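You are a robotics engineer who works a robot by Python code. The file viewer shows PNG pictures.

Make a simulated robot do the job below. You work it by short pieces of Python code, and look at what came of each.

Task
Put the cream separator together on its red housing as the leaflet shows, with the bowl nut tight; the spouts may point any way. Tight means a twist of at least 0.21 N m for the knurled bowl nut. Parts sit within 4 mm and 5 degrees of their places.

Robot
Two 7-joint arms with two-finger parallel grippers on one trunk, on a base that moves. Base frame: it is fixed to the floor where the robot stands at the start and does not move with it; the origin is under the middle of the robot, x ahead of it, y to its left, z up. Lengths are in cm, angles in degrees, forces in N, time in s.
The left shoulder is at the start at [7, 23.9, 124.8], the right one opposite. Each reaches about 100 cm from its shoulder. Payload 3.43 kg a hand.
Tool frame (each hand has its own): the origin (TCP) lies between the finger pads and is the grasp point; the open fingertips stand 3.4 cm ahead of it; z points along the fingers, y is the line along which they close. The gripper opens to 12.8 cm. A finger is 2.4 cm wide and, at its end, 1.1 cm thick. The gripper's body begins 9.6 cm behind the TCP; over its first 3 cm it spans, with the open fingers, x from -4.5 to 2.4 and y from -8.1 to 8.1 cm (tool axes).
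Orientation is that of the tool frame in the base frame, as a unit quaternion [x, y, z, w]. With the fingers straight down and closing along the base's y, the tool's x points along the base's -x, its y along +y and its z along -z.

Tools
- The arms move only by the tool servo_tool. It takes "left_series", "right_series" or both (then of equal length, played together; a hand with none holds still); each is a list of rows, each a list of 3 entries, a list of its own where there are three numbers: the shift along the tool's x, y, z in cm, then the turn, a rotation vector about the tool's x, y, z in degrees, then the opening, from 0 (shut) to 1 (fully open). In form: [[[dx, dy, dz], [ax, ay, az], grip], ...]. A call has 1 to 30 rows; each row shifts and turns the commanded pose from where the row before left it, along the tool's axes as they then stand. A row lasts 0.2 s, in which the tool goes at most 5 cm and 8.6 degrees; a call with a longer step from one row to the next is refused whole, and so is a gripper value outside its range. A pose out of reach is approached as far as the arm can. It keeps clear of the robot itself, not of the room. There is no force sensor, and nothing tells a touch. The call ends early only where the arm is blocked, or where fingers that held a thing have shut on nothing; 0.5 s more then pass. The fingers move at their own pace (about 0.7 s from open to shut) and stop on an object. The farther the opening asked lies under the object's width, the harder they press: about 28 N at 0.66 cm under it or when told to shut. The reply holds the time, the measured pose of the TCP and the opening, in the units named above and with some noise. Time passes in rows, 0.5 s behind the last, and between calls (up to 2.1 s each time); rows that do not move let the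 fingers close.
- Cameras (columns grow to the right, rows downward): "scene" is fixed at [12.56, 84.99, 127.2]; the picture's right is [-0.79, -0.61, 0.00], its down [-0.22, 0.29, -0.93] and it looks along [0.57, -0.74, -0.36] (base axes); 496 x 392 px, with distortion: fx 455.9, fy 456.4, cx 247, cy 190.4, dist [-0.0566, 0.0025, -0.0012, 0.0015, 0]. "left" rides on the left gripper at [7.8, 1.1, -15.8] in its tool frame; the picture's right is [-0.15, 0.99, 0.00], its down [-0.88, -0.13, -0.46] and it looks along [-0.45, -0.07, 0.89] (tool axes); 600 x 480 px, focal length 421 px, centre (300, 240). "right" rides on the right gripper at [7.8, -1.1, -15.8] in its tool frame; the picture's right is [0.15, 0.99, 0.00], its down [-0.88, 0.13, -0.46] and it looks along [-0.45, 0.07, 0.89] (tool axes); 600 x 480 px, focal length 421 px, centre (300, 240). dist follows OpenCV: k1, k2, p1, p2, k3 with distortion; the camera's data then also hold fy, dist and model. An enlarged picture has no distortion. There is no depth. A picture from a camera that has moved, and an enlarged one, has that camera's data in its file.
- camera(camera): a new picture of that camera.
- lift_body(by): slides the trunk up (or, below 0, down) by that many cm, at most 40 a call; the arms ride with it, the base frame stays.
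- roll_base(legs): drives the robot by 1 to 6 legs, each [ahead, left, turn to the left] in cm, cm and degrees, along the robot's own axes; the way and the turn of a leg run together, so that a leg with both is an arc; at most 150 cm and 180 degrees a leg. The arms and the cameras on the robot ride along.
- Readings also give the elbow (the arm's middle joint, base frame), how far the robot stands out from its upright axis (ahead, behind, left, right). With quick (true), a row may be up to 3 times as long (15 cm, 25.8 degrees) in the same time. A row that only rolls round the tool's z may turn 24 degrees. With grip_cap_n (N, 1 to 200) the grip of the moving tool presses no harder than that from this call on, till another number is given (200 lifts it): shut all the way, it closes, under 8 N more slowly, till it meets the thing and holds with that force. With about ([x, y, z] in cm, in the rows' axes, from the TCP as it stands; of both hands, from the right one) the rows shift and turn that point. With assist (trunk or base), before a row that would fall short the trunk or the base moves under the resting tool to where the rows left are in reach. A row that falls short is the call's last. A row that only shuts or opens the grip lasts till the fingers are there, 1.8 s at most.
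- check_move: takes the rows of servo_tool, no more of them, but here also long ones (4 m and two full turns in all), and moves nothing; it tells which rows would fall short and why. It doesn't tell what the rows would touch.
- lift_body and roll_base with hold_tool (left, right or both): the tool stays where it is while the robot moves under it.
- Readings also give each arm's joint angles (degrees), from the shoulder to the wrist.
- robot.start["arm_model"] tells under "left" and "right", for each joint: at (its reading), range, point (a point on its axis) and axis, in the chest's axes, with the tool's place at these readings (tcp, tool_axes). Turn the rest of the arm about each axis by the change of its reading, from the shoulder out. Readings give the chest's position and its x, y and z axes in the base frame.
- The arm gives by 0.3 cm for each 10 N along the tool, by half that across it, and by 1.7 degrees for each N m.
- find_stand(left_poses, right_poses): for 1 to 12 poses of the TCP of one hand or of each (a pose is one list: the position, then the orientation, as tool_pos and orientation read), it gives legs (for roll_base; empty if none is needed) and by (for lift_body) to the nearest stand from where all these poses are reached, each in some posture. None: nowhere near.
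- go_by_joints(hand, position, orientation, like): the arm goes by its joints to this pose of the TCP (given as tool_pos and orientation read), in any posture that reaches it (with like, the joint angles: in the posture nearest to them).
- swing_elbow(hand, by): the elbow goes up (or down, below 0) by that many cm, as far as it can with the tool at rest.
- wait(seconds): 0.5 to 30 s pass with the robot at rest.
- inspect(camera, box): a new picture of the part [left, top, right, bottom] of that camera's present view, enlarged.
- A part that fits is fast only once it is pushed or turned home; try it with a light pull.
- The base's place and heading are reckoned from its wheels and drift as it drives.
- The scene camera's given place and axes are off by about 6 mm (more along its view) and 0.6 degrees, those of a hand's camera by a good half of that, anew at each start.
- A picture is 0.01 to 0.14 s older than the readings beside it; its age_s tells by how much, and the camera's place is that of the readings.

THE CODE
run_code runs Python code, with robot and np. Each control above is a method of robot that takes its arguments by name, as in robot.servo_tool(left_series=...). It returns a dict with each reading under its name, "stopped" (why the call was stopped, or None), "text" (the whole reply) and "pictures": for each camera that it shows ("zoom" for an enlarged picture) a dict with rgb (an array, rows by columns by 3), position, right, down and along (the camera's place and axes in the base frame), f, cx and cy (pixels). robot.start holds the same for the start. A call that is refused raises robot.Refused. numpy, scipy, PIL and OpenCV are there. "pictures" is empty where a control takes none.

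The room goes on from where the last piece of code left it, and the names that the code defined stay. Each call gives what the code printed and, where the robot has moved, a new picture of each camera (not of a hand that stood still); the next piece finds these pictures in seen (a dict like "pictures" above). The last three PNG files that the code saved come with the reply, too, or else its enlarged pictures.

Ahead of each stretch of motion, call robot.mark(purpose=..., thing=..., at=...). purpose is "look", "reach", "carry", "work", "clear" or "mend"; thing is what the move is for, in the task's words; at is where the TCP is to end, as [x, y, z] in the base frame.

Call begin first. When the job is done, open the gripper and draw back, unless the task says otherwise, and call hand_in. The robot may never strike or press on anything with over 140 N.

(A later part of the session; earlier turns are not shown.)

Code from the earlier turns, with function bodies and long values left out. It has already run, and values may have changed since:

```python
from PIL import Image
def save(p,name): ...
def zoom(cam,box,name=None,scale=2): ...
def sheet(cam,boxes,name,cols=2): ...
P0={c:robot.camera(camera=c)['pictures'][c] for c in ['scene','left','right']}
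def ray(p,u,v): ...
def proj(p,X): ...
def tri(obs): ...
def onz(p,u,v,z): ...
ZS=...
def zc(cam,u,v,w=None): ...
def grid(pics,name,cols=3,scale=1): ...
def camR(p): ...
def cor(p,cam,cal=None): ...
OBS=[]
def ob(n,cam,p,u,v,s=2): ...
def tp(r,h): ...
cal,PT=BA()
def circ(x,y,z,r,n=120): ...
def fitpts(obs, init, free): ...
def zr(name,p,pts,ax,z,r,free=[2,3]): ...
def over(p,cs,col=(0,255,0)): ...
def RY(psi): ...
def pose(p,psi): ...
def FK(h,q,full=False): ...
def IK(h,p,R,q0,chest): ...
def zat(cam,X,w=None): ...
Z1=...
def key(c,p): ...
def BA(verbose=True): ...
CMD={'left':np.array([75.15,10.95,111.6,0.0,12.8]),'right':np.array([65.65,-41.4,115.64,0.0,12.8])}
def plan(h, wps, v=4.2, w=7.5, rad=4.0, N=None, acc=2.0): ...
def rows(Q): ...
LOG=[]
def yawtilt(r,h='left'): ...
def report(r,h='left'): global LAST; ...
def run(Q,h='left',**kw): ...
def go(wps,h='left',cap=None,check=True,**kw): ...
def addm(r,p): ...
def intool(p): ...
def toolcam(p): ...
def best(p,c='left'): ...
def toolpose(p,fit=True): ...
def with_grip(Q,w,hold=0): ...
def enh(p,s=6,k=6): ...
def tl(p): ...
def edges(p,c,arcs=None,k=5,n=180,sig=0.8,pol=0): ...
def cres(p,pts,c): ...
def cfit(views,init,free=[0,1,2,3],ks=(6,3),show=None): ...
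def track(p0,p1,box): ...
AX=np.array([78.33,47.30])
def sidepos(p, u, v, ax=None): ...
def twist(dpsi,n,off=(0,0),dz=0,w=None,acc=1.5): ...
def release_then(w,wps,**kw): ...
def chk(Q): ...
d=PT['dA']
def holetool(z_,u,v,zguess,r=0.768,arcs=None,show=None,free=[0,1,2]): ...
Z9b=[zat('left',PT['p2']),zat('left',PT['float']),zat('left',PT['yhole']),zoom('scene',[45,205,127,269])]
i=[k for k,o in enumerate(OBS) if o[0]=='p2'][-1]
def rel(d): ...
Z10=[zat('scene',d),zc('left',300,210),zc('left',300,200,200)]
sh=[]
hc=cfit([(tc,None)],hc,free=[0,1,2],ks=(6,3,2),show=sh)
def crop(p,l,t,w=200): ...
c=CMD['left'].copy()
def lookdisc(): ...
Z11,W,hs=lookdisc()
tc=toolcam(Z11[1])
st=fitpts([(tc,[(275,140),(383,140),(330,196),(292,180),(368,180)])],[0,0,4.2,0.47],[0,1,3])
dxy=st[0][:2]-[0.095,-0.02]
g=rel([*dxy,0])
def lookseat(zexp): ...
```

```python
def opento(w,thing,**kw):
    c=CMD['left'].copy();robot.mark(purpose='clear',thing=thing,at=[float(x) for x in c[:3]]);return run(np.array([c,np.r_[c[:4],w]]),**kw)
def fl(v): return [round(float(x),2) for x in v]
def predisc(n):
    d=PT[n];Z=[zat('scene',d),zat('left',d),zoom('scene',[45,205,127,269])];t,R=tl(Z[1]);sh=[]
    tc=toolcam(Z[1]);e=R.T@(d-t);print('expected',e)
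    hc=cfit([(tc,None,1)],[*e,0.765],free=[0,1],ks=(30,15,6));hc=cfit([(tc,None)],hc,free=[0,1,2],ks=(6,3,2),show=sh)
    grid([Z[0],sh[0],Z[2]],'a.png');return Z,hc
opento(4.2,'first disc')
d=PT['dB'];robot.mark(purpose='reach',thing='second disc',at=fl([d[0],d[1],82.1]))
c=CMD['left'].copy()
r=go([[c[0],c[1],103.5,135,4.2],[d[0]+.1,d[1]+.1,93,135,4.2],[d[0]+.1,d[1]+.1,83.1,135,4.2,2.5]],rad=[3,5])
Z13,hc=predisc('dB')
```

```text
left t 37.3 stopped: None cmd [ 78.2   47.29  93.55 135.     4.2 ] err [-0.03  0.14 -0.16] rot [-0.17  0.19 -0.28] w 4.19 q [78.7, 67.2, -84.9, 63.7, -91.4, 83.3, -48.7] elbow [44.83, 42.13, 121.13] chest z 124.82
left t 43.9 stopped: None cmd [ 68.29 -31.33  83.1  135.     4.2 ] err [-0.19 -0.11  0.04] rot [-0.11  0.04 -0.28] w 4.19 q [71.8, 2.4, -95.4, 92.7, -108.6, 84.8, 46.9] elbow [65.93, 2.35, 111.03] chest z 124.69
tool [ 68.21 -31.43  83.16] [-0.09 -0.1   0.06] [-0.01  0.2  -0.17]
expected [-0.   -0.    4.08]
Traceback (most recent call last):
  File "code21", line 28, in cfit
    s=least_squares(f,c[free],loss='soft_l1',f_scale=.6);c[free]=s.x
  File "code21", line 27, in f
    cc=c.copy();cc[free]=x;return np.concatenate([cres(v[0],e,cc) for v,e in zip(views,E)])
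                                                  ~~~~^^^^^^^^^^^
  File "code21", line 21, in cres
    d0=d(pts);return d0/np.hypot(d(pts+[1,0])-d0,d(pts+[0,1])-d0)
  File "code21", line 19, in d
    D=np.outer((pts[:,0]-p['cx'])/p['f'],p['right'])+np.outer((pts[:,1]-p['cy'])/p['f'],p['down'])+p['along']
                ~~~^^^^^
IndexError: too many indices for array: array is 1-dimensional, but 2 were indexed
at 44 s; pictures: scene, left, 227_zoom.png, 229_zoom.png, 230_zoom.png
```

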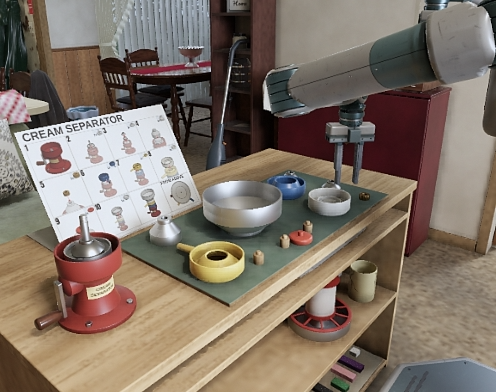

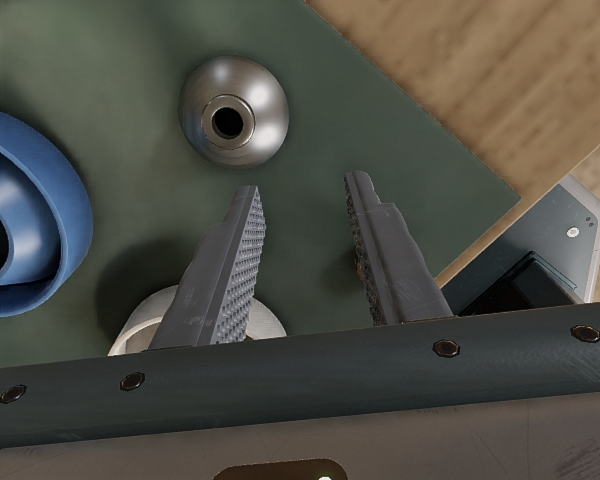

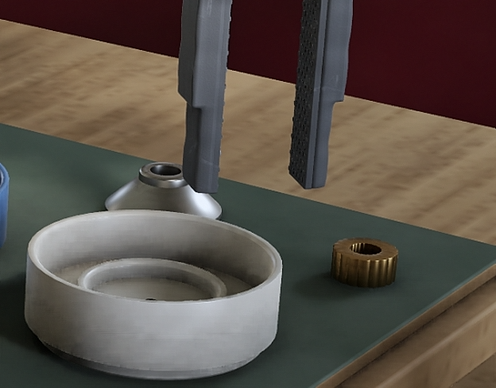

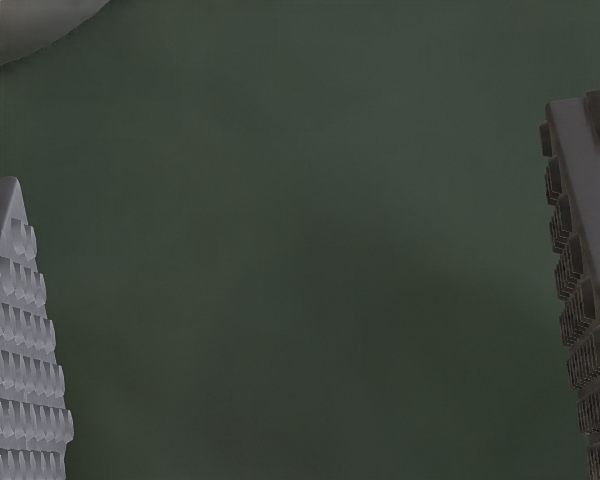

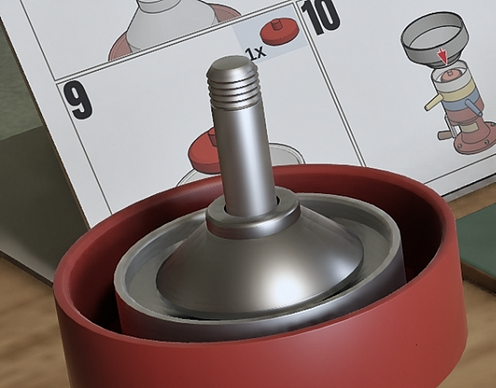

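```python
Z13=[zc('left',228,122),zoom('scene',[260,145,340,210]),zoom('scene',[300,165,380,230]),zoom('scene',[45,205,127,269])]
sh=[];hc=holetool(Z13[0],298,238,4.08,r=0.765,show=sh);t,R=tl(Z13[0]);W=t+R@hc[:3];print('now',W,'moved',W-PT['dB'])
cfit([(cor(Z13[2],'scene'),None)],[*W,.765],free=[0,2],ks=(5,3,2),show=sh)
now=robot.camera(camera='scene')['pictures']['scene']
df=np.clip(np.abs(now['rgb'].astype(int)-P0['scene']['rgb'])*3,0,255).astype(np.uint8)
print([(l[4]['t'],list(l[4]['pictures'])) for l in LOG])
cfit([(cor(Z13[3],'scene'),[(170,380)])],[*AX,90,1.3],free=[2],ks=(5,3,2),show=sh)
grid(sh+[df,Z13[1],robot.camera(camera='right')['pictures']['right']],'e.png')
```

```text
fit [ 4.19 -3.09  4.13  0.77] med 0.22 [180]
tool [ 68.21 -31.43  83.16] [-0.09 -0.1   0.06] [-0.01  0.2  -0.17]
now [ 73.34 -32.22  79.01] moved [ 5.15 -0.8  -0.07]
  fit [ 73.4  -32.22  79.05   0.77] med 0.21 [171]
[(7.1, []), (7.1, []), (9.2, []), (15.0, []), (17.5, []), (18.5, []), (20.8, []), (22.0, []), (22.5, []), (27.0, []), (29.7, []), (34.4, []), (36.7, []), (37.3, []), (43.9, [])]
  fit [78.33 47.3  89.98  1.3 ] med 0.26 [98]
at 44 s; pictures: e.png
```

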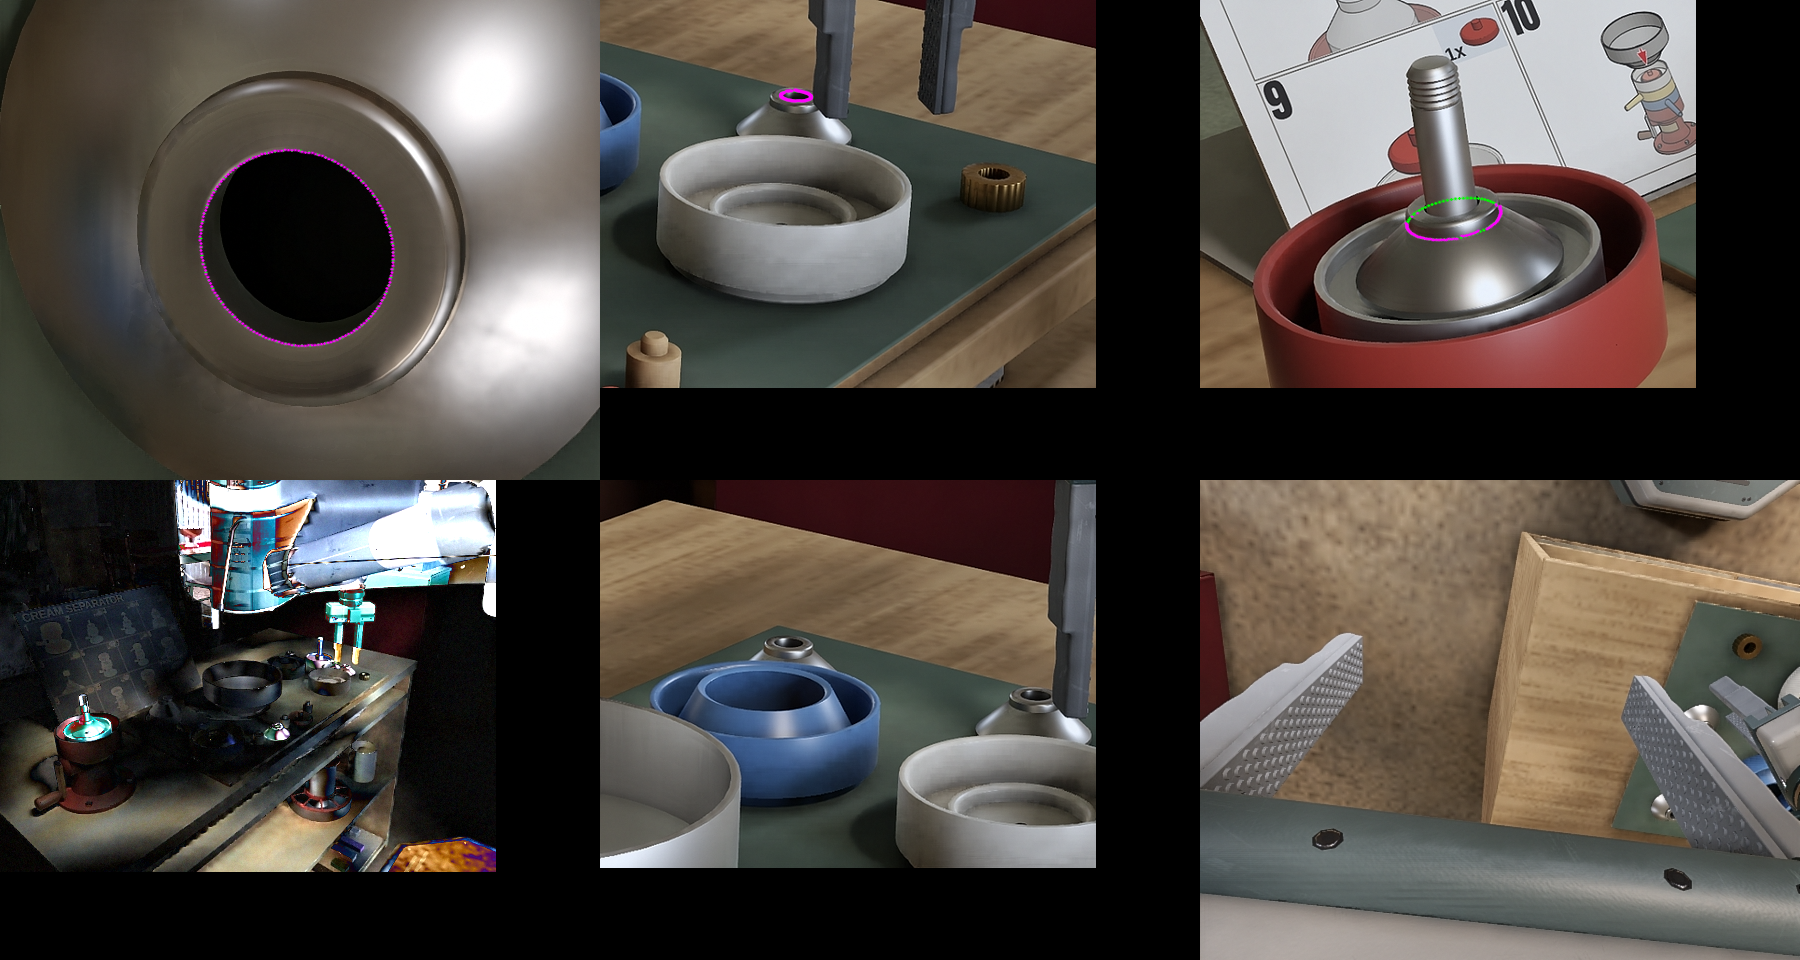

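```python
robot.mark(purpose='reach',thing='second disc',at=[73.36,-32.22,82.05])
g=rel([4.17,-3.08,1.09]);c=CMD['left'].copy()
Q=with_grip(plan('left',[[g[0],g[1],c[2]+0.6,135,4.2,2],[*g,135,3.8,0.6]],rad=.7),0);r=run(chk(Q))
def checkgrip(X):
    Z=[zat('scene',X),zc('left',300,210),zc('left',300,200,200)];tl(Z[1]);sh=[]
    tc=toolcam(Z[1]);hc=cfit([(tc,None)],[0,0,3.0,0.765],free=[0,1],ks=(25,10,4));hc=cfit([(tc,None)],hc,free=[0,1,2],ks=(6,3,2),show=sh)
    grid([crop(Z[0],150,120),sh[0],Z[2]],'a.png');return Z,hc
Z14,hc=checkgrip(W)
```

```text
rows 8
left t 46.9 stopped: None cmd [ 73.42 -32.1   82.01 135.     0.  ] err [-0.05 -0.09  0.04] rot [ 0.18  0.42 -0.28] w 2.48 q [71.9, 0.1, -94.8, 81.1, -107.0, 82.7, 37.7] elbow [65.8, 0.65, 111.36] chest z 124.69
tool [ 73.35 -32.27  82.1 ] [-0.07 -0.17  0.09] [ 0.26  0.43 -0.27]
  fit [ 0.12 -0.01  3.    0.77] med 0.25 [180]
  fit [ 0.12 -0.01  3.01  0.77] med 0.25 [180]
at 47 s; pictures: scene, left, a.png
```

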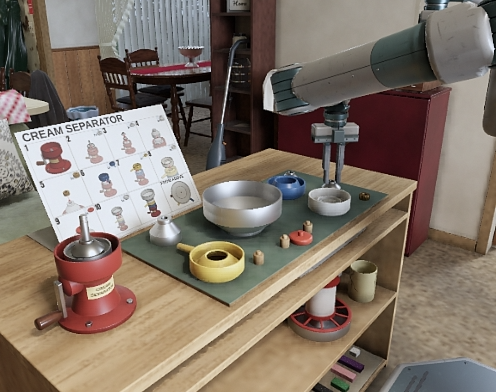

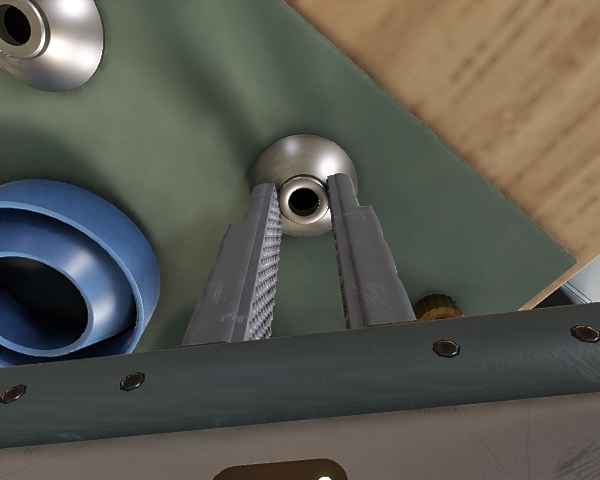

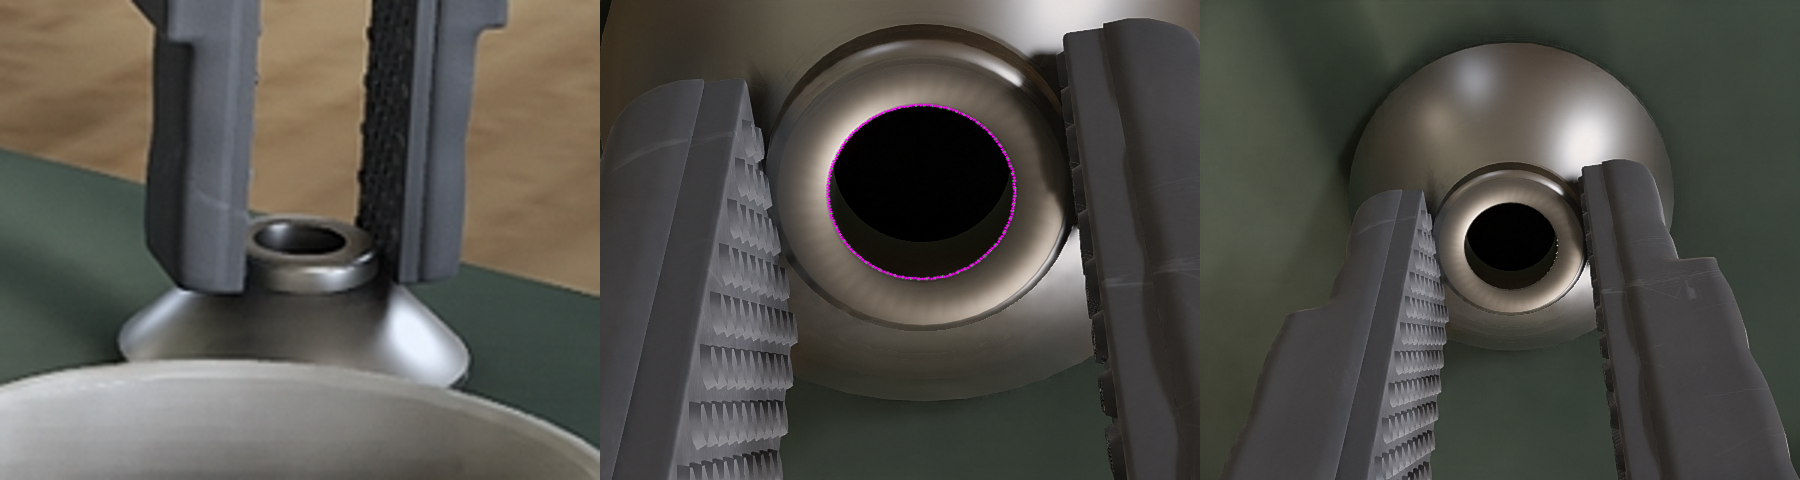

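```python
robot.mark(purpose='carry',thing='second disc',at=[78.18,47.31,94.25])
c=CMD['left'].copy()
Q=plan('left',[[c[0],c[1],94,135,0,4.5],[78.18,47.31,104.5,135,0,4.8],[78.18,47.31,99.3,135,0,1.8]],rad=[5,2.5]);r=run(chk(Q))
def stemthrough(Z,hz,zhole):
    tc=toolcam(Z[1]);tc['rgb']=np.clip(255*(Z[1]['rgb']/255.)**.5,0,255).astype(np.uint8)
    return cfit([(tc,[(200,340)],1)],[0.1,0,hz+(zhole-94.97)+0.25,0.66],free=[0,1],ks=(25,10,4,2))
print('ref',stemthrough(Z11,2.98,96.2))
Z15,W,hs=lookdisc();print(stemthrough(Z15,2.98,hs[2]+.02))
```

```text
rows 24
left t 52.9 stopped: None cmd [ 78.18  47.31  99.3  135.     0.  ] err [-0.04 -0.08  0.13] rot [-0.06  0.15  0.08] w 2.48 q [83.3, 68.0, -82.3, 65.3, -92.9, 90.4, -47.6] elbow [44.45, 42.41, 123.01] chest z 124.87
  fit [0.04 0.02 4.46 0.66] med 0.4 [58]
ref [0.04 0.02 4.46 0.66]
tool [78.31 47.33 99.33] [0.13 0.02 0.03] [-0.04  0.31  0.11]
  fit [ 0.12 -0.01  3.    0.77] med 0.29 [174]
  fit [ 0.13 -0.01  2.99  0.77] med 0.26 [173]
  fit [78.37 47.39 88.79  5.6 ] med 0.24 [53]
hole world [78.34 47.16 96.34] off [ 0.01 -0.14]
  fit [78.34 47.17 96.33  0.77] med 0.23 [179]
  fit [ 0.06 -0.12  4.61  0.66] med 0.48 [56]
[ 0.06 -0.12  4.61  0.66]
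at 53 s; pictures: scene, left, a.png
```

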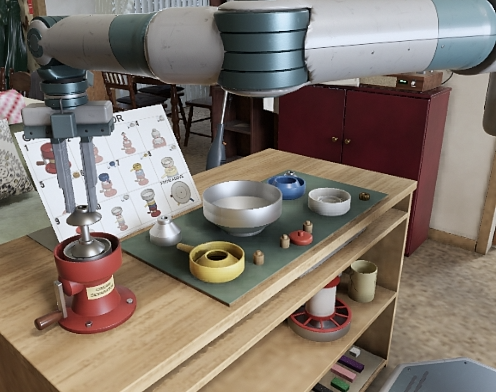

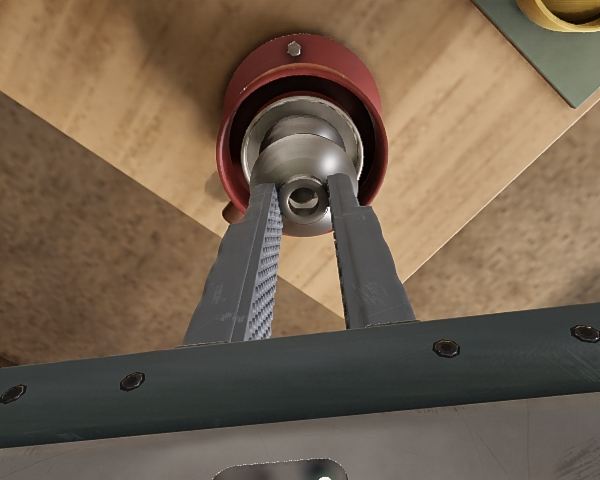

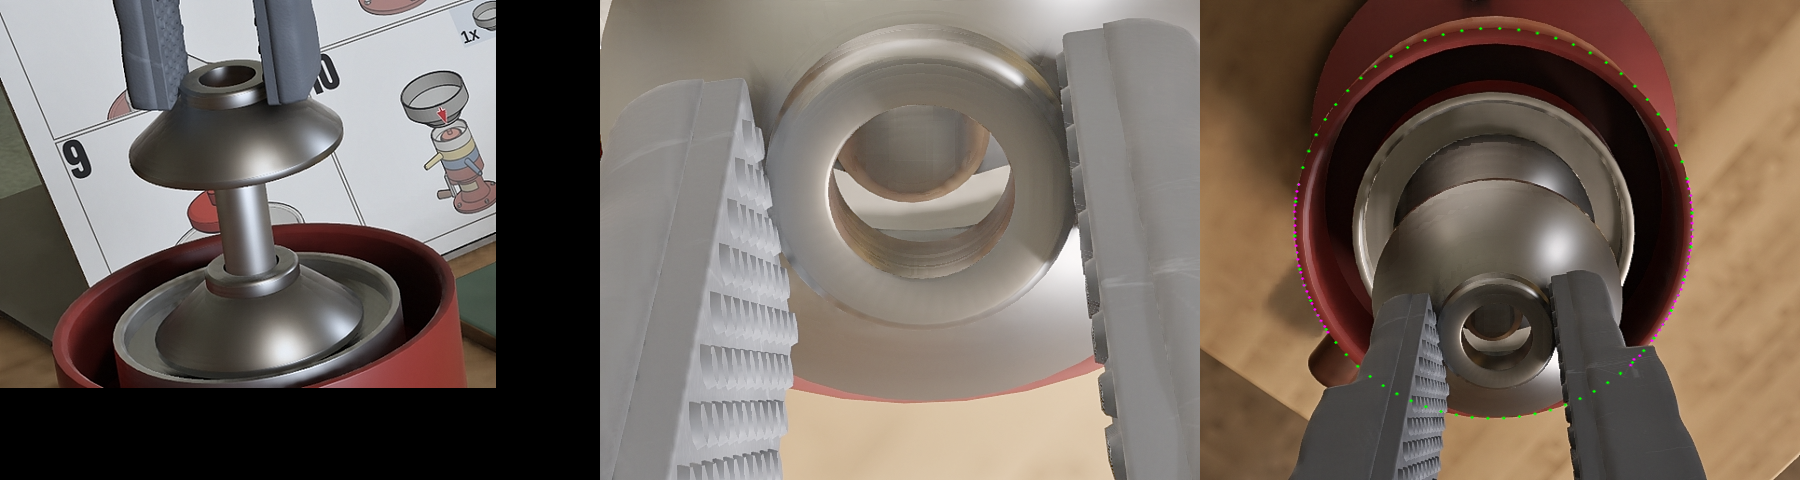

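```python
g=rel([-0.04,-0.09,0])
r=go([[g[0],g[1],98.7,135,0,0.4],[g[0],g[1],97.5,135,0,0.7],[g[0],g[1],94.3,135,0,1.2]],rad=.3)
Z16=lookseat(91.33)
zc_=zoom('scene',[260,145,340,210]);print('dC',track(ZS[4],zc_,(155,150,220,180)))
```

```text
left t 54.9 stopped: None cmd [ 78.22  47.4   94.3  135.     0.  ] err [-0.11 -0.02  0.  ] rot [-0.06  0.15  0.08] w 2.48 q [78.3, 67.4, -82.7, 64.0, -92.4, 84.9, -48.2] elbow [44.63, 42.46, 121.23] chest z 124.88
tool [78.19 47.44 94.4 ] [-0.03  0.04  0.1 ] [-0.01  0.24  0.18]
  fit [78.33 47.3  90.89  1.3 ] med 0.44 [82]
dC (array([187.5, 165. ]), array([187.49, 164.99], dtype=float32), 0.9884848594665527)
at 55 s; pictures: scene, left, a.png
```

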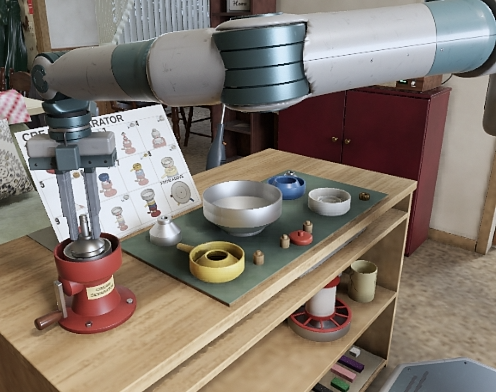

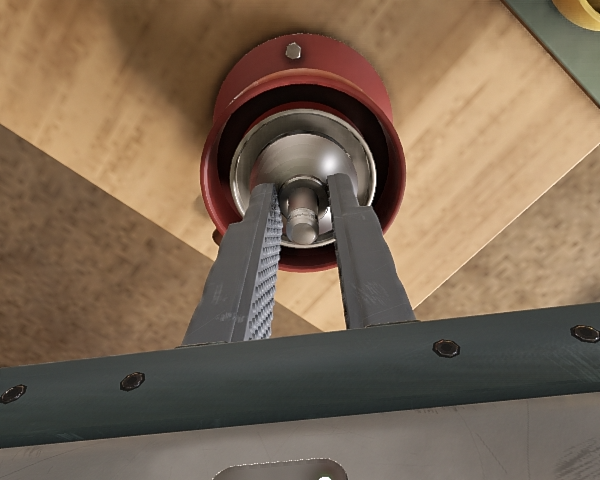

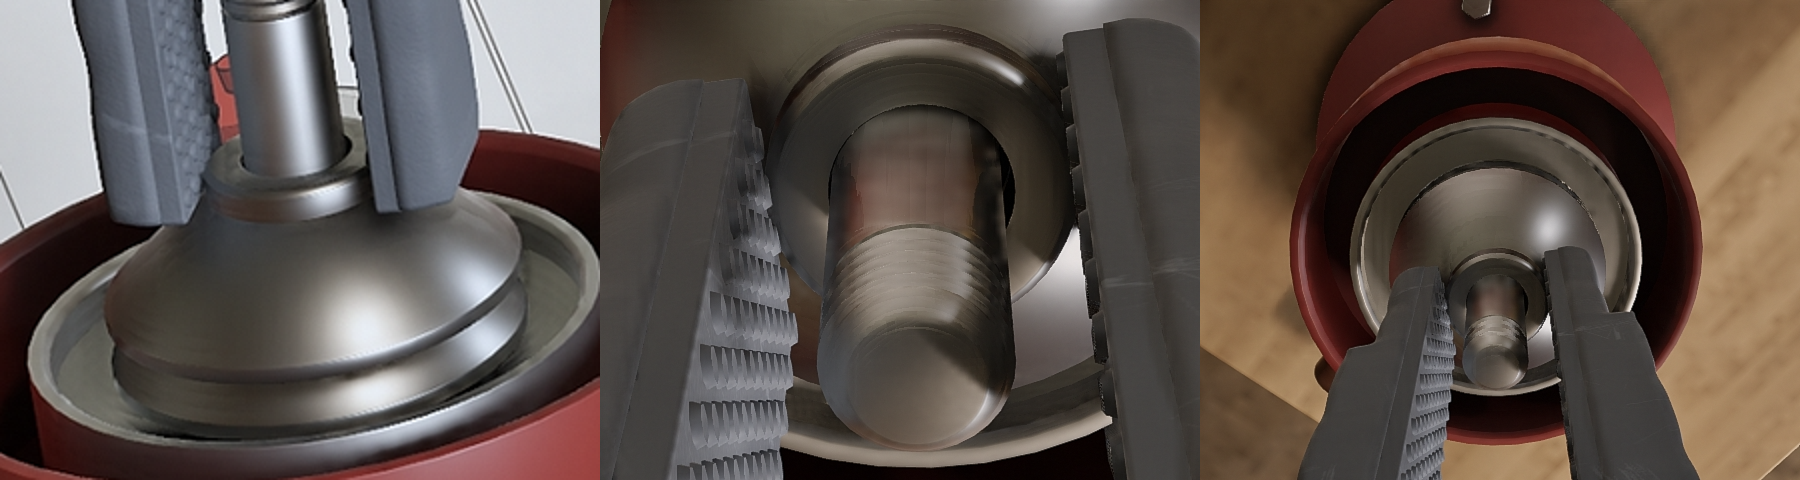

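```python
opento(4.2,'second disc')
d=PT['dC'];robot.mark(purpose='reach',thing='third disc',at=fl([d[0],d[1],82.1]))
c=CMD['left'].copy()
Q=plan('left',[[c[0],c[1],103.5,135,4.2,4.5],[d[0]+.1,d[1]+.1,92,135,4.2,4.8],[d[0]+.1,d[1]+.1,83.1,135,4.2,2.5]],rad=[3,5]);r=run(chk(Q))
Z17,hc=predisc('dC')
cfit([(cor(Z17[2],'scene'),[(170,380)])],[*AX,90.8,1.3],free=[2],ks=(5,3,2))
```

```text
left t 55.4 stopped: None cmd [ 78.22  47.4   94.3  135.     4.2 ] err [-0.08 -0.02 -0.05] rot [-0.06  0.15  0.08] w 4.17 q [78.3, 67.3, -82.7, 63.9, -92.4, 84.9, -48.2] elbow [44.57, 42.24, 121.46] chest z 124.87
rows 24
left t 61.4 stopped: None cmd [ 87.76 -31.32  83.1  135.     4.2 ] err [-0.26 -0.08 -0.12] rot [-0.11  0.04  0.08] w 4.17 q [74.4, -8.7, -90.7, 45.1, -102.1, 80.2, 10.2] elbow [65.68, -5.68, 113.15] chest z 124.48
tool [ 87.56 -31.35  83.14] [-0.2  -0.04  0.04] [0.06 0.31 0.22]
expected [ 0.13 -0.04  4.06]
  fit [ 0.09 -0.15  4.06  0.77] med 0.26 [180]
  fit [ 0.12 -0.14  4.    0.77] med 0.25 [180]
  fit [78.33 47.3  90.9   1.3 ] med 0.4 [97]
at 61 s; pictures: scene, left, a.png
```

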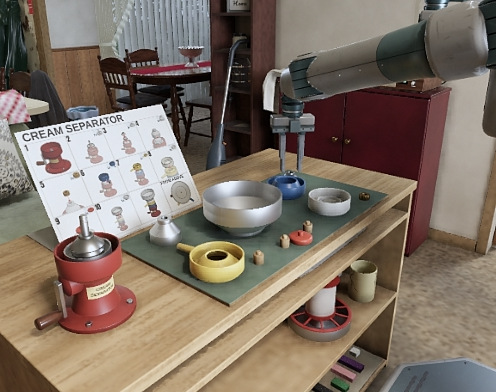

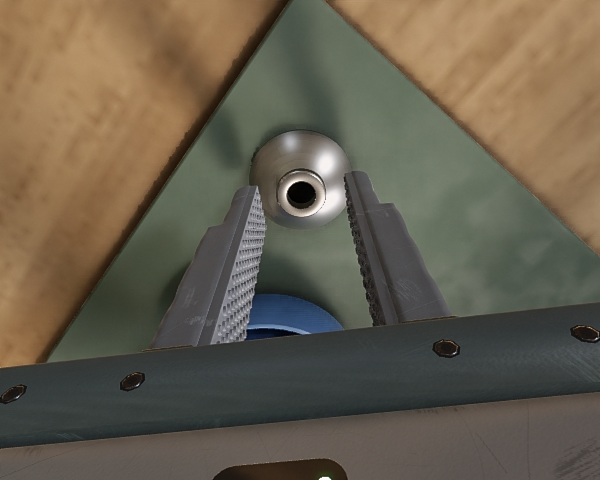

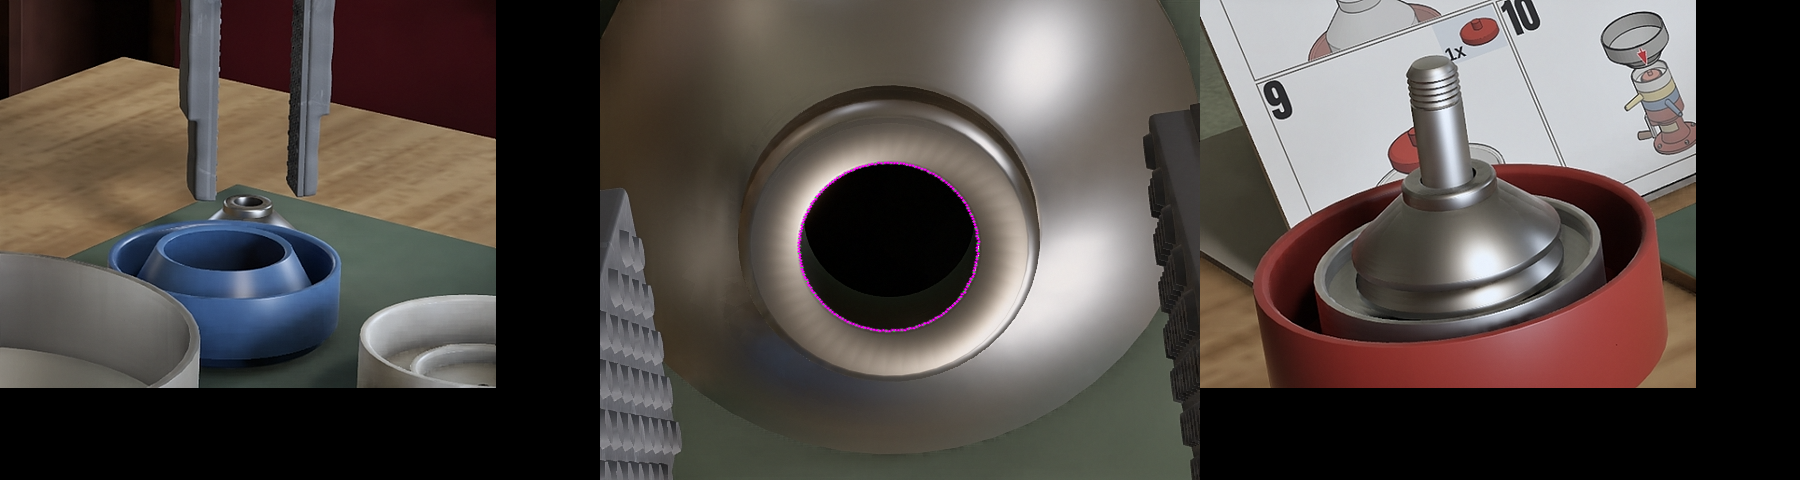

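```python
g=rel([0.1,-0.13,1.0])
r=run(with_grip(plan('left',[[*g,135,3.8,0.7]]),0))
Z18,hc=checkgrip(PT['dC'])
assert 2.3<r['left_width']<2.7 and abs(hc[2]-3)<0.15
robot.mark(purpose='carry',thing='third disc',at=[78.22,47.36,95.2])
c=CMD['left'].copy();T=np.array([78.30,47.29])-(RY(135)@[hc[0],hc[1],0])[:2]
Q=plan('left',[[c[0],c[1],94,135,0,4.5],[*T,104.5,135,0,4.8],[*T,99.25,135,0,1.8]],rad=[5,2.5]);r=run(chk(Q))
Z19,W,hs=lookdisc();print(stemthrough(Z19,hc[2]-.02,hs[2]+.02))
```

```text
left t 63.4 stopped: None cmd [ 87.92 -31.3   82.1  135.     0.  ] err [-0.25 -0.13 -0.03] rot [-0.21  0.09  0.08] w 2.5 q [73.7, -9.3, -90.9, 43.2, -102.3, 79.3, 9.0] elbow [65.35, -6.18, 112.91] chest z 124.48
tool [ 87.75 -31.37  82.24] [-0.17 -0.08  0.14] [-0.01  0.17  0.21]
  fit [-0.04 -0.02  3.    0.77] med 0.24 [180]
  fit [-0.04 -0.02  3.02  0.77] med 0.25 [180]
rows 24
left t 69.5 stopped: None cmd [ 78.32  47.25  99.25 135.     0.  ] err [-0.12  0.07  0.  ] rot [-0.11  0.04 -0.03] w 2.49 q [83.9, 68.0, -83.2, 65.2, -92.6, 90.0, -47.7] elbow [44.56, 42.2, 123.08] chest z 124.84
tool [78.21 47.27 99.24] [-0.1   0.02 -0.01] [0.04 0.31 0.11]
  fit [-0.03 -0.02  3.    0.77] med 0.31 [176]
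  fit [-0.03 -0.02  3.    0.77] med 0.25 [173]
  fit [78.27 47.28 88.8   5.6 ] med 0.22 [50]
hole world [78.25 47.32 96.24] off [-0.08  0.02]
  fit [78.25 47.33 96.22  0.77] med 0.24 [179]
  fit [ 0.14 -0.    4.51  0.66] med 0.43 [52]
[ 0.14 -0.    4.51  0.66]
at 70 s; pictures: scene, left, a.png
```

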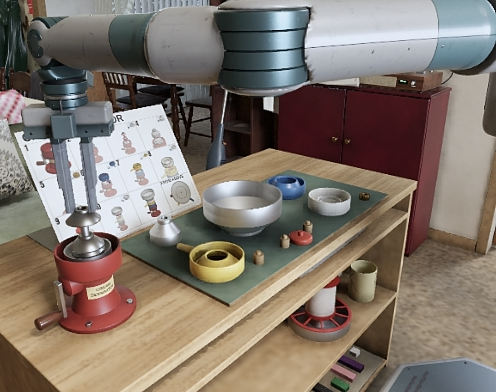

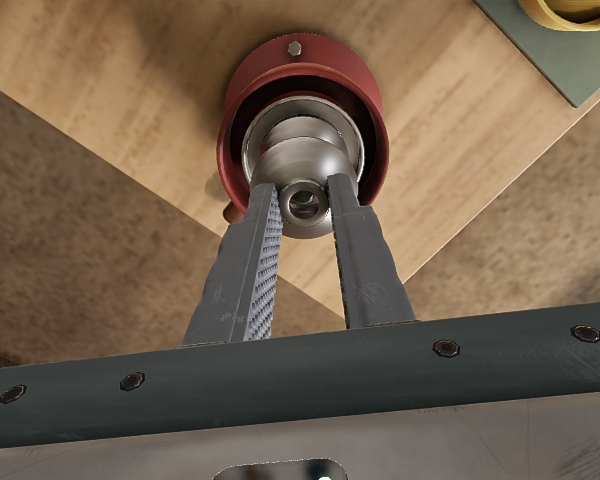

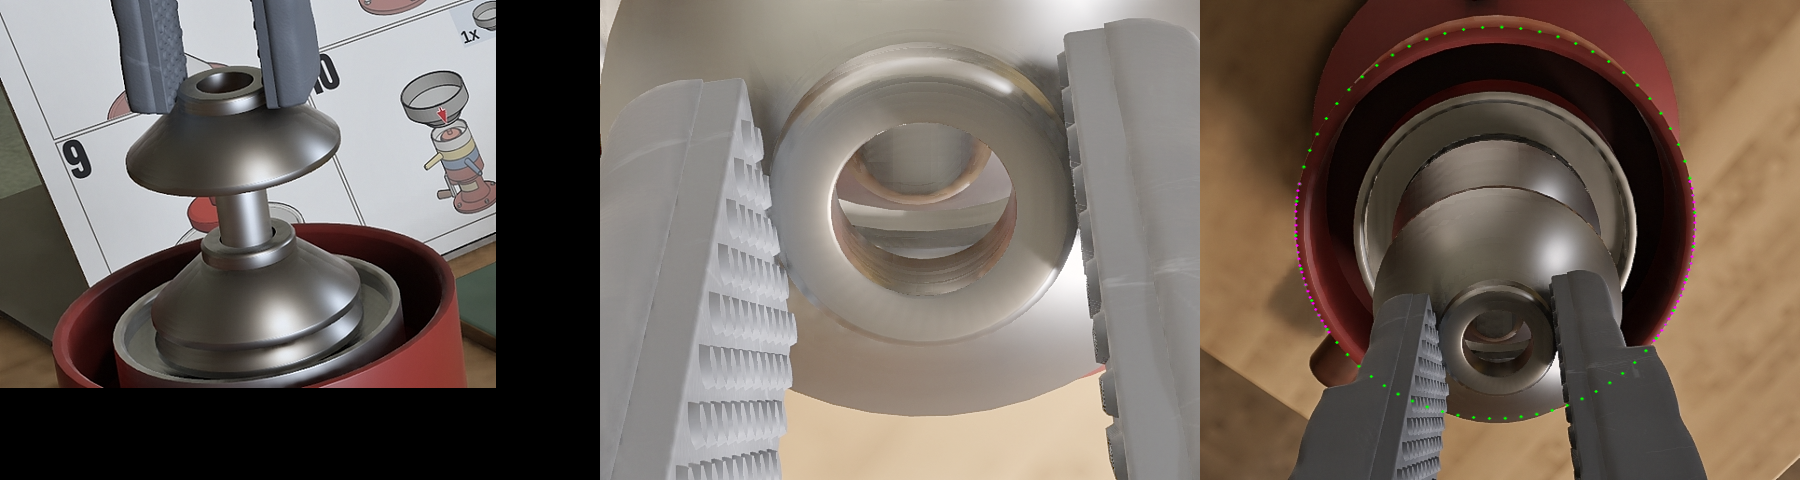

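```python
g=rel([0.14,0.0,0])
r=go([[g[0],g[1],98.7,135,0,0.4],[g[0],g[1],97.5,135,0,0.7],[g[0],g[1],95.27,135,0,1.2]],rad=.3)
Z20=lookseat(92.25)
zh=zoom('scene',[130,205,190,255]);print('hood',track(ZS[6],zh,(220,70,345,160)),PT['hood'])
sh=[];ps=cor(zh,'scene');pl=best(Z1[7]);h=PT['hood']
cfit([(ps,None),(pl,None)],[*h,.77],free=[3],ks=(5,3,2),show=sh)
for nm,pts,z,rr in[('collar top',[(226,102),(340,99),(283,124),(283,77)],82.4,1.7),('collar low',[(229,135),(342,130),(285,153)],81.4,1.7),('shoulder',[(167,205),(412,192),(290,251)],79,3.6),('bottom',[(174,280),(415,262),(295,321),(220,310),(370,305)],76.8,3.6)]: zr(nm,ps,pts,h,z,rr)
zr('bowl inner rim',cor(Z9b[3],'scene'),[(123,288),(392,238),(300,201)],AX,88.7,3.8)
zr('bowl floor',cor(Z9b[3],'scene'),[(260,293),(216,278),(305,267)],AX,88.1,1.3)
zr('housing inner rim',cor(Z9b[3],'scene'),[(67,292),(441,224),(300,171)],AX,88.9,5.3)
```

```text
left t 71.3 stopped: None cmd [ 78.42  47.15  95.27 135.     0.  ] err [-0.1   0.    0.06] rot [ 0.04  0.11 -0.03] w 2.49 q [80.0, 67.4, -83.6, 64.6, -92.3, 85.8, -47.7] elbow [44.52, 42.31, 121.4] chest z 124.84
tool [78.37 47.05 95.43] [-0.04 -0.09  0.16] [0.19 0.28 0.18]
  fit [78.33 47.3  91.97  1.3 ] med 0.62 [72]
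hood (array([282.5, 115. ]), array([282.5 , 114.99], dtype=float32), 0.9895221590995789) [87.63 21.63 82.43]
  fit [87.63 21.63 82.43  0.77] med 0.5 [179, 173]
collar top [87.63 21.63 82.4   1.69] 0.9
collar low [87.63 21.63 81.44  1.67] 1.6
shoulder [87.63 21.63 79.22  3.65] 0.9
bottom [87.63 21.63 76.95  3.63] 2.5
bowl inner rim [78.33 47.3  88.58  3.77] 0.5
bowl floor [78.33 47.3  88.19  1.25] 0.9
housing inner rim [78.33 47.3  88.88  5.22] 1.0
at 71 s; pictures: scene, left, a.png
```

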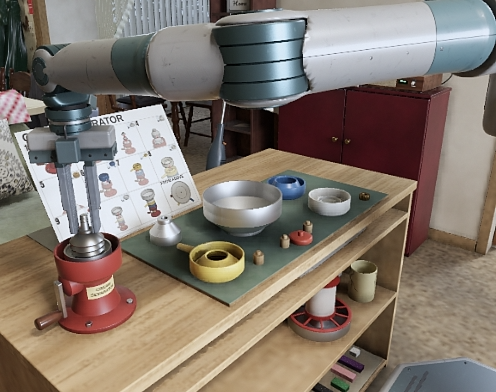

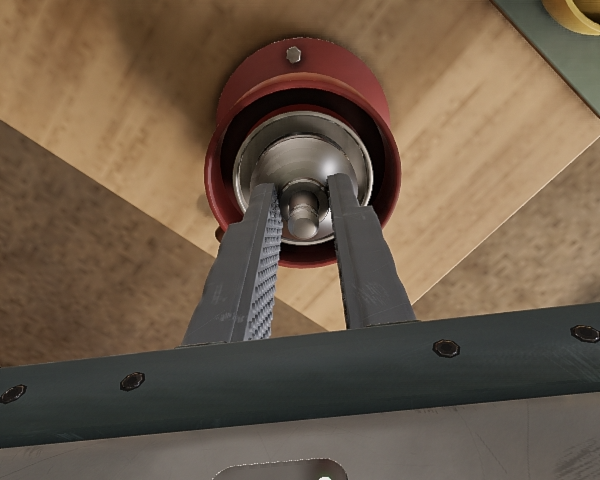

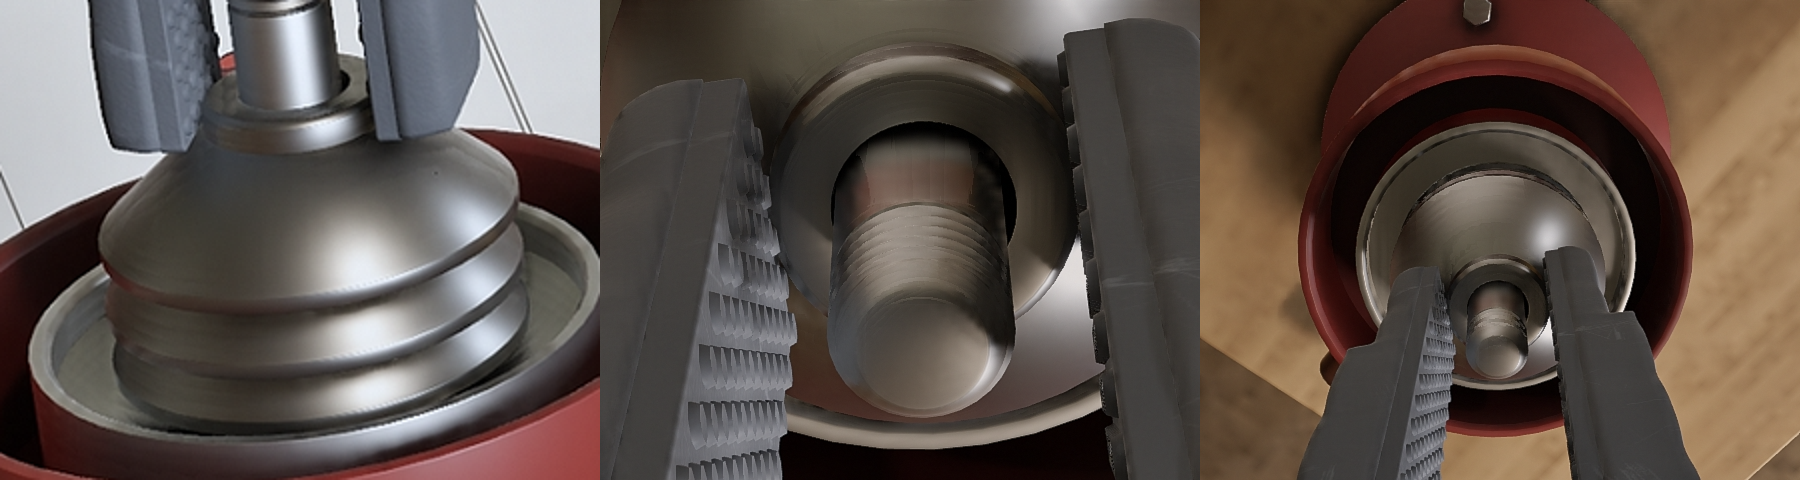

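```python
opento(5.0,'third disc')
d=PT['hood'];robot.mark(purpose='reach',thing='bowl hood',at=fl([d[0],d[1],85.0]))
c=CMD['left'].copy()
Q=plan('left',[[c[0],c[1],103,135,5,4],[d[0]+.12,d[1]+.05,95,135,5,4.5],[d[0]+.12,d[1]+.05,86.6,135,5,2.5]],rad=[2.5,5]);r=run(chk(Q))
Z21,hc=predisc('hood')
cfit([(cor(Z21[2],'scene'),[(170,380)])],[*AX,91.85,1.3],free=[1,2],ks=(5,3,2))
```

```text
left t 71.9 stopped: None cmd [ 78.42  47.15  95.27 135.     5.  ] err [-0.09 -0.05  0.05] rot [ 0.04  0.11 -0.03] w 5.01 q [79.9, 67.4, -83.6, 64.8, -92.3, 85.8, -47.6] elbow [44.41, 42.02, 121.85] chest z 124.84
rows 13
left t 75.7 stopped: None cmd [ 87.75  21.68  86.6  135.     5.  ] err [-0.11 -0.05  0.01] rot [ 0.04  0.11 -0.03] w 5.01 q [74.3, 46.9, -85.1, 71.9, -98.2, 80.5, -19.5] elbow [55.96, 32.88, 116.54] chest z 124.7
tool [87.65 21.52 86.69] [-0.1  -0.16  0.09] [0.14 0.34 0.09]
expected [-0.07 -0.08  4.27]
  fit [-0.04 -0.05  4.27  0.77] med 0.27 [180]
  fit [-0.01 -0.05  4.19  0.77] med 0.25 [180]
  fit [78.33 47.31 91.82  1.3 ] med 0.3 [109]
at 76 s; pictures: scene, left, a.png
```

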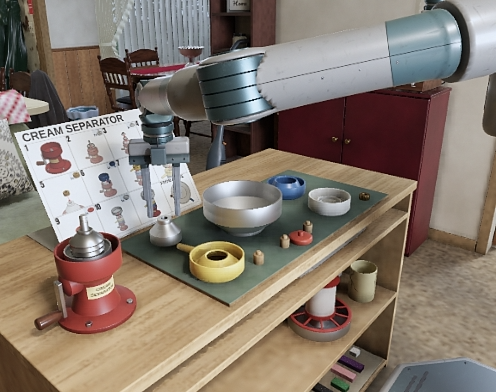

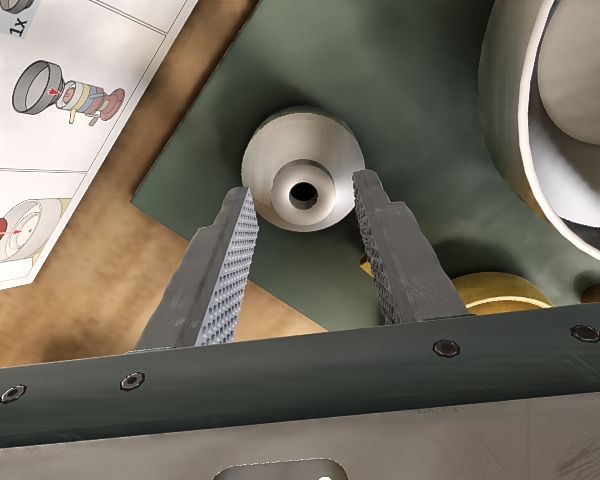

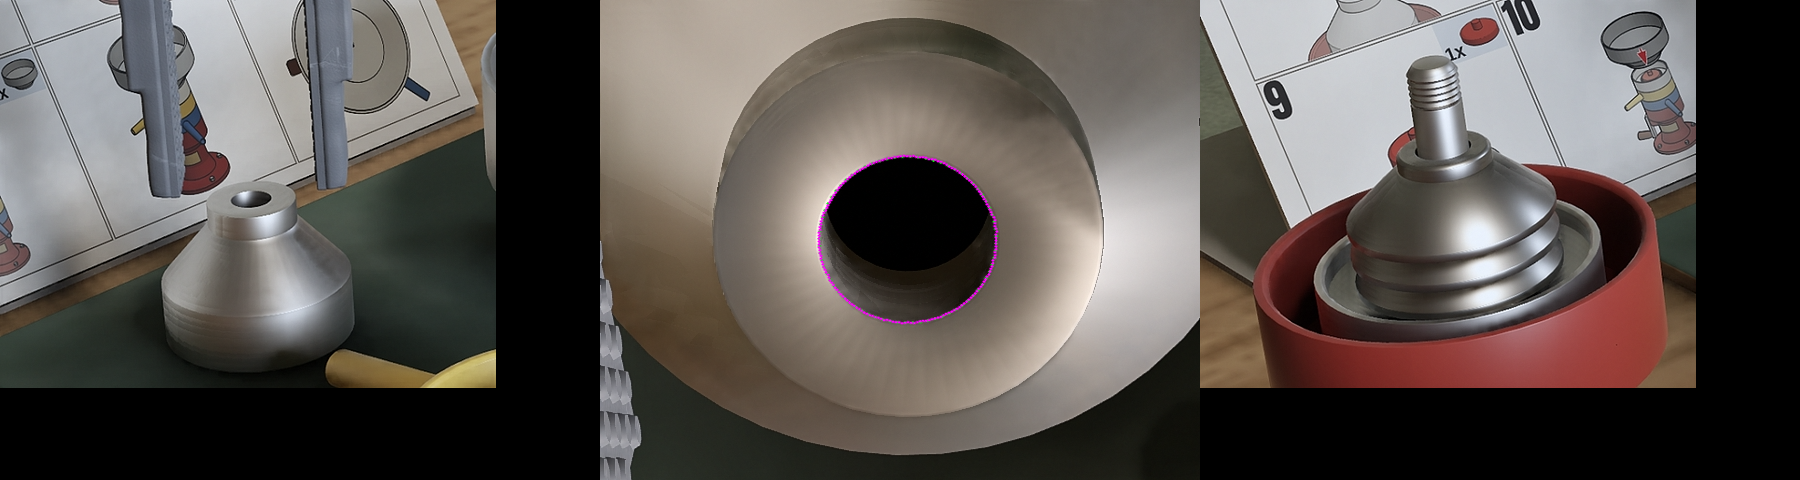

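```python
g=rel([-0.02,-0.04,1.62])
r=run(with_grip(plan('left',[[*g,135,4.6,0.8]]),0),grip_cap_n=18)
Z22,hc=checkgrip(PT['hood'])
assert 3.0<r['left_width']<3.5 and abs(hc[2]-2.58)<0.2
robot.mark(purpose='carry',thing='bowl hood',at=[78.33,47.27,96.4])
c=CMD['left'].copy();T=np.array([78.34,47.25])-(RY(135)@[hc[0],hc[1],0])[:2]
Q=plan('left',[[c[0],c[1],98,135,0,4],[81.2,39.5,107,135,0,4],[*T,107,135,0,3],[*T,99.15,135,0,1.8]],rad=[6,4,2.5]);r=run(chk(Q))
Z23,W,hs=lookdisc();print(stemthrough(Z23,hc[2]-.02,hs[2]+.02))
```

```text
left t 77.9 stopped: None cmd [ 87.76  21.72  84.98 135.     0.  ] err [-0.39  0.07  0.06] rot [-0.11  0.04 -0.03] w 3.34 q [72.9, 46.6, -85.2, 70.9, -98.5, 78.8, -20.1] elbow [55.86, 32.94, 115.79] chest z 124.7
tool [87.6  21.72 85.14] [-0.17  0.    0.16] [-0.02  0.13  0.09]
  fit [-0.12 -0.04  3.    0.77] med 2.54 [175]
  fit [ 0.06 -0.02  2.53  0.77] med 0.25 [180]
rows 17
left t 82.6 stopped: None cmd [ 78.28  47.28  99.15 135.     0.  ] err [-0.12 -0.11  0.  ] rot [-0.12  0.3  -0.03] w 3.34 q [83.9, 68.1, -83.5, 65.4, -92.2, 89.9, -47.6] elbow [44.11, 42.53, 123.3] chest z 124.89
tool [78.16 47.16 99.29] [-0.13 -0.12  0.14] [-0.19  0.25  0.04]
  fit [-0.11 -0.04  3.    0.77] med 2.03 [162]
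  fit [ 0.08 -0.01  2.49  0.77] med 0.22 [180]
  fit [78.29 47.33 88.94  5.6 ] med 0.22 [50]
hole world [78.25 47.08 96.66] off [-0.08 -0.22]
  fit [78.25 47.1  96.66  0.77] med 0.25 [180]
  fit [-0.01 -0.24  4.46  0.66] med 0.43 [44]
[-0.01 -0.24  4.46  0.66]
at 83 s; pictures: scene, left, a.png
```

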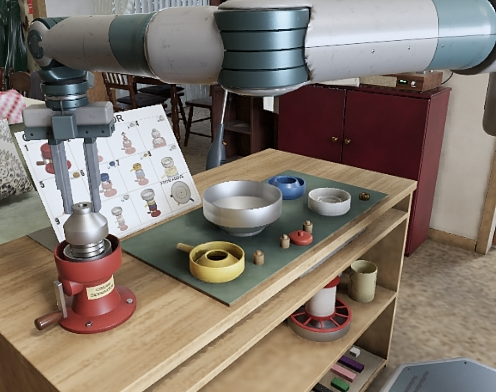

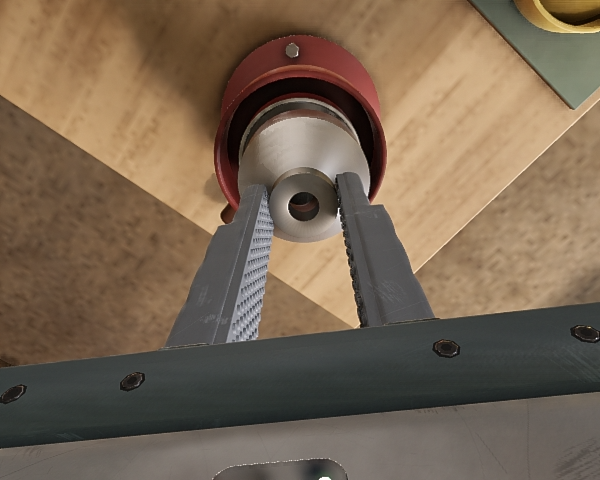

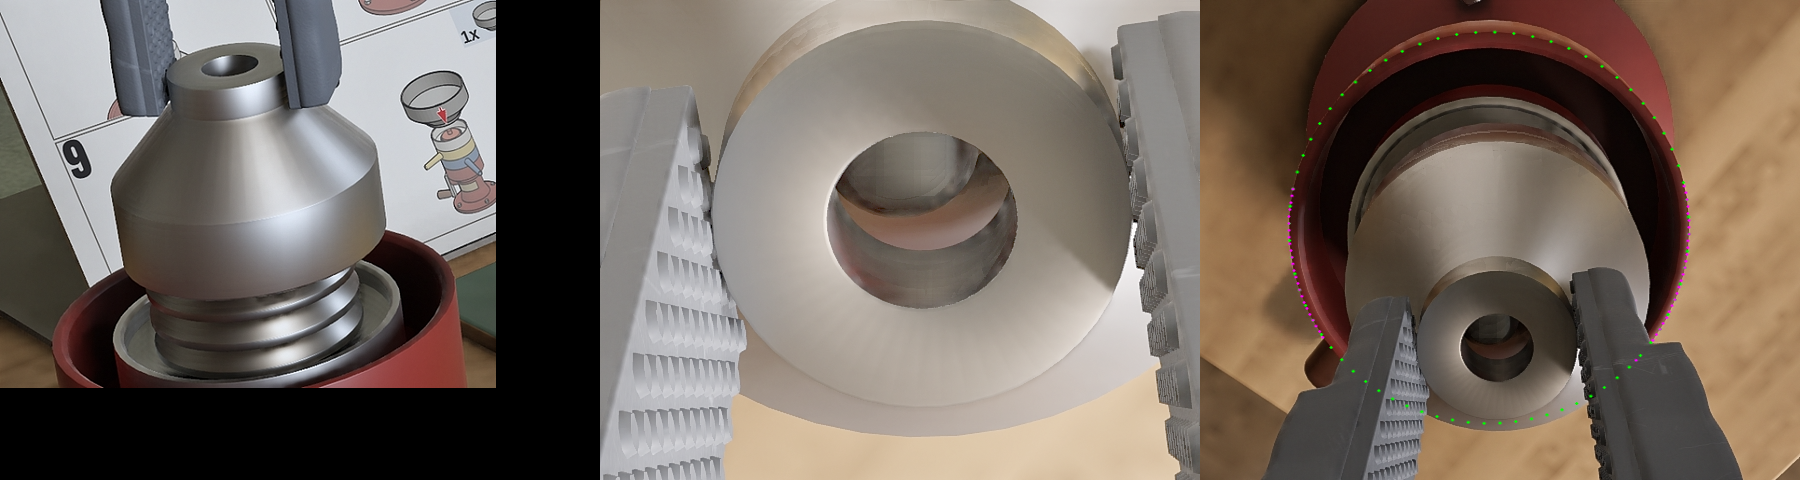

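```python
g=rel([-0.07,-0.2,0]);z=g[2]
r=go([[g[0],g[1],z-0.2,135,0,0.25],[g[0],g[1],z-2.95,135,0,0.5]],rad=.1)
Z24=[zoom('scene',[45,205,127,269]),zc('left',300,210),zc('left',305,170,300)];tl(Z24[1]);sh=[]
ps=cor(Z24[0],'scene')
cfit([(ps,[(190,350)])],[*AX,92.85,1.67],free=[1,2],ks=(7,3,2),show=sh)
cfit([(ps,[(190,350)])],[*AX,90.62,3.65],free=[2],ks=(7,3,2),show=sh)
grid(Z24+sh,'a.png')
```

```text
left t 84.8 stopped: None cmd [ 78.38  47.47  96.2  135.     0.  ] err [-0.17  0.02  0.11] rot [-0.12  0.3  -0.03] w 3.34 q [81.1, 67.5, -83.8, 64.0, -92.0, 86.7, -48.4] elbow [44.73, 42.44, 121.91] chest z 124.89
tool [78.32 47.35 96.37] [-0.05 -0.12  0.17] [-0.24  0.38 -0.04]
  fit [78.33 47.41 92.88  1.67] med 0.21 [58]
  fit [78.33 47.3  90.6   3.65] med 0.5 [51]
at 85 s; pictures: scene, left, a.png
```

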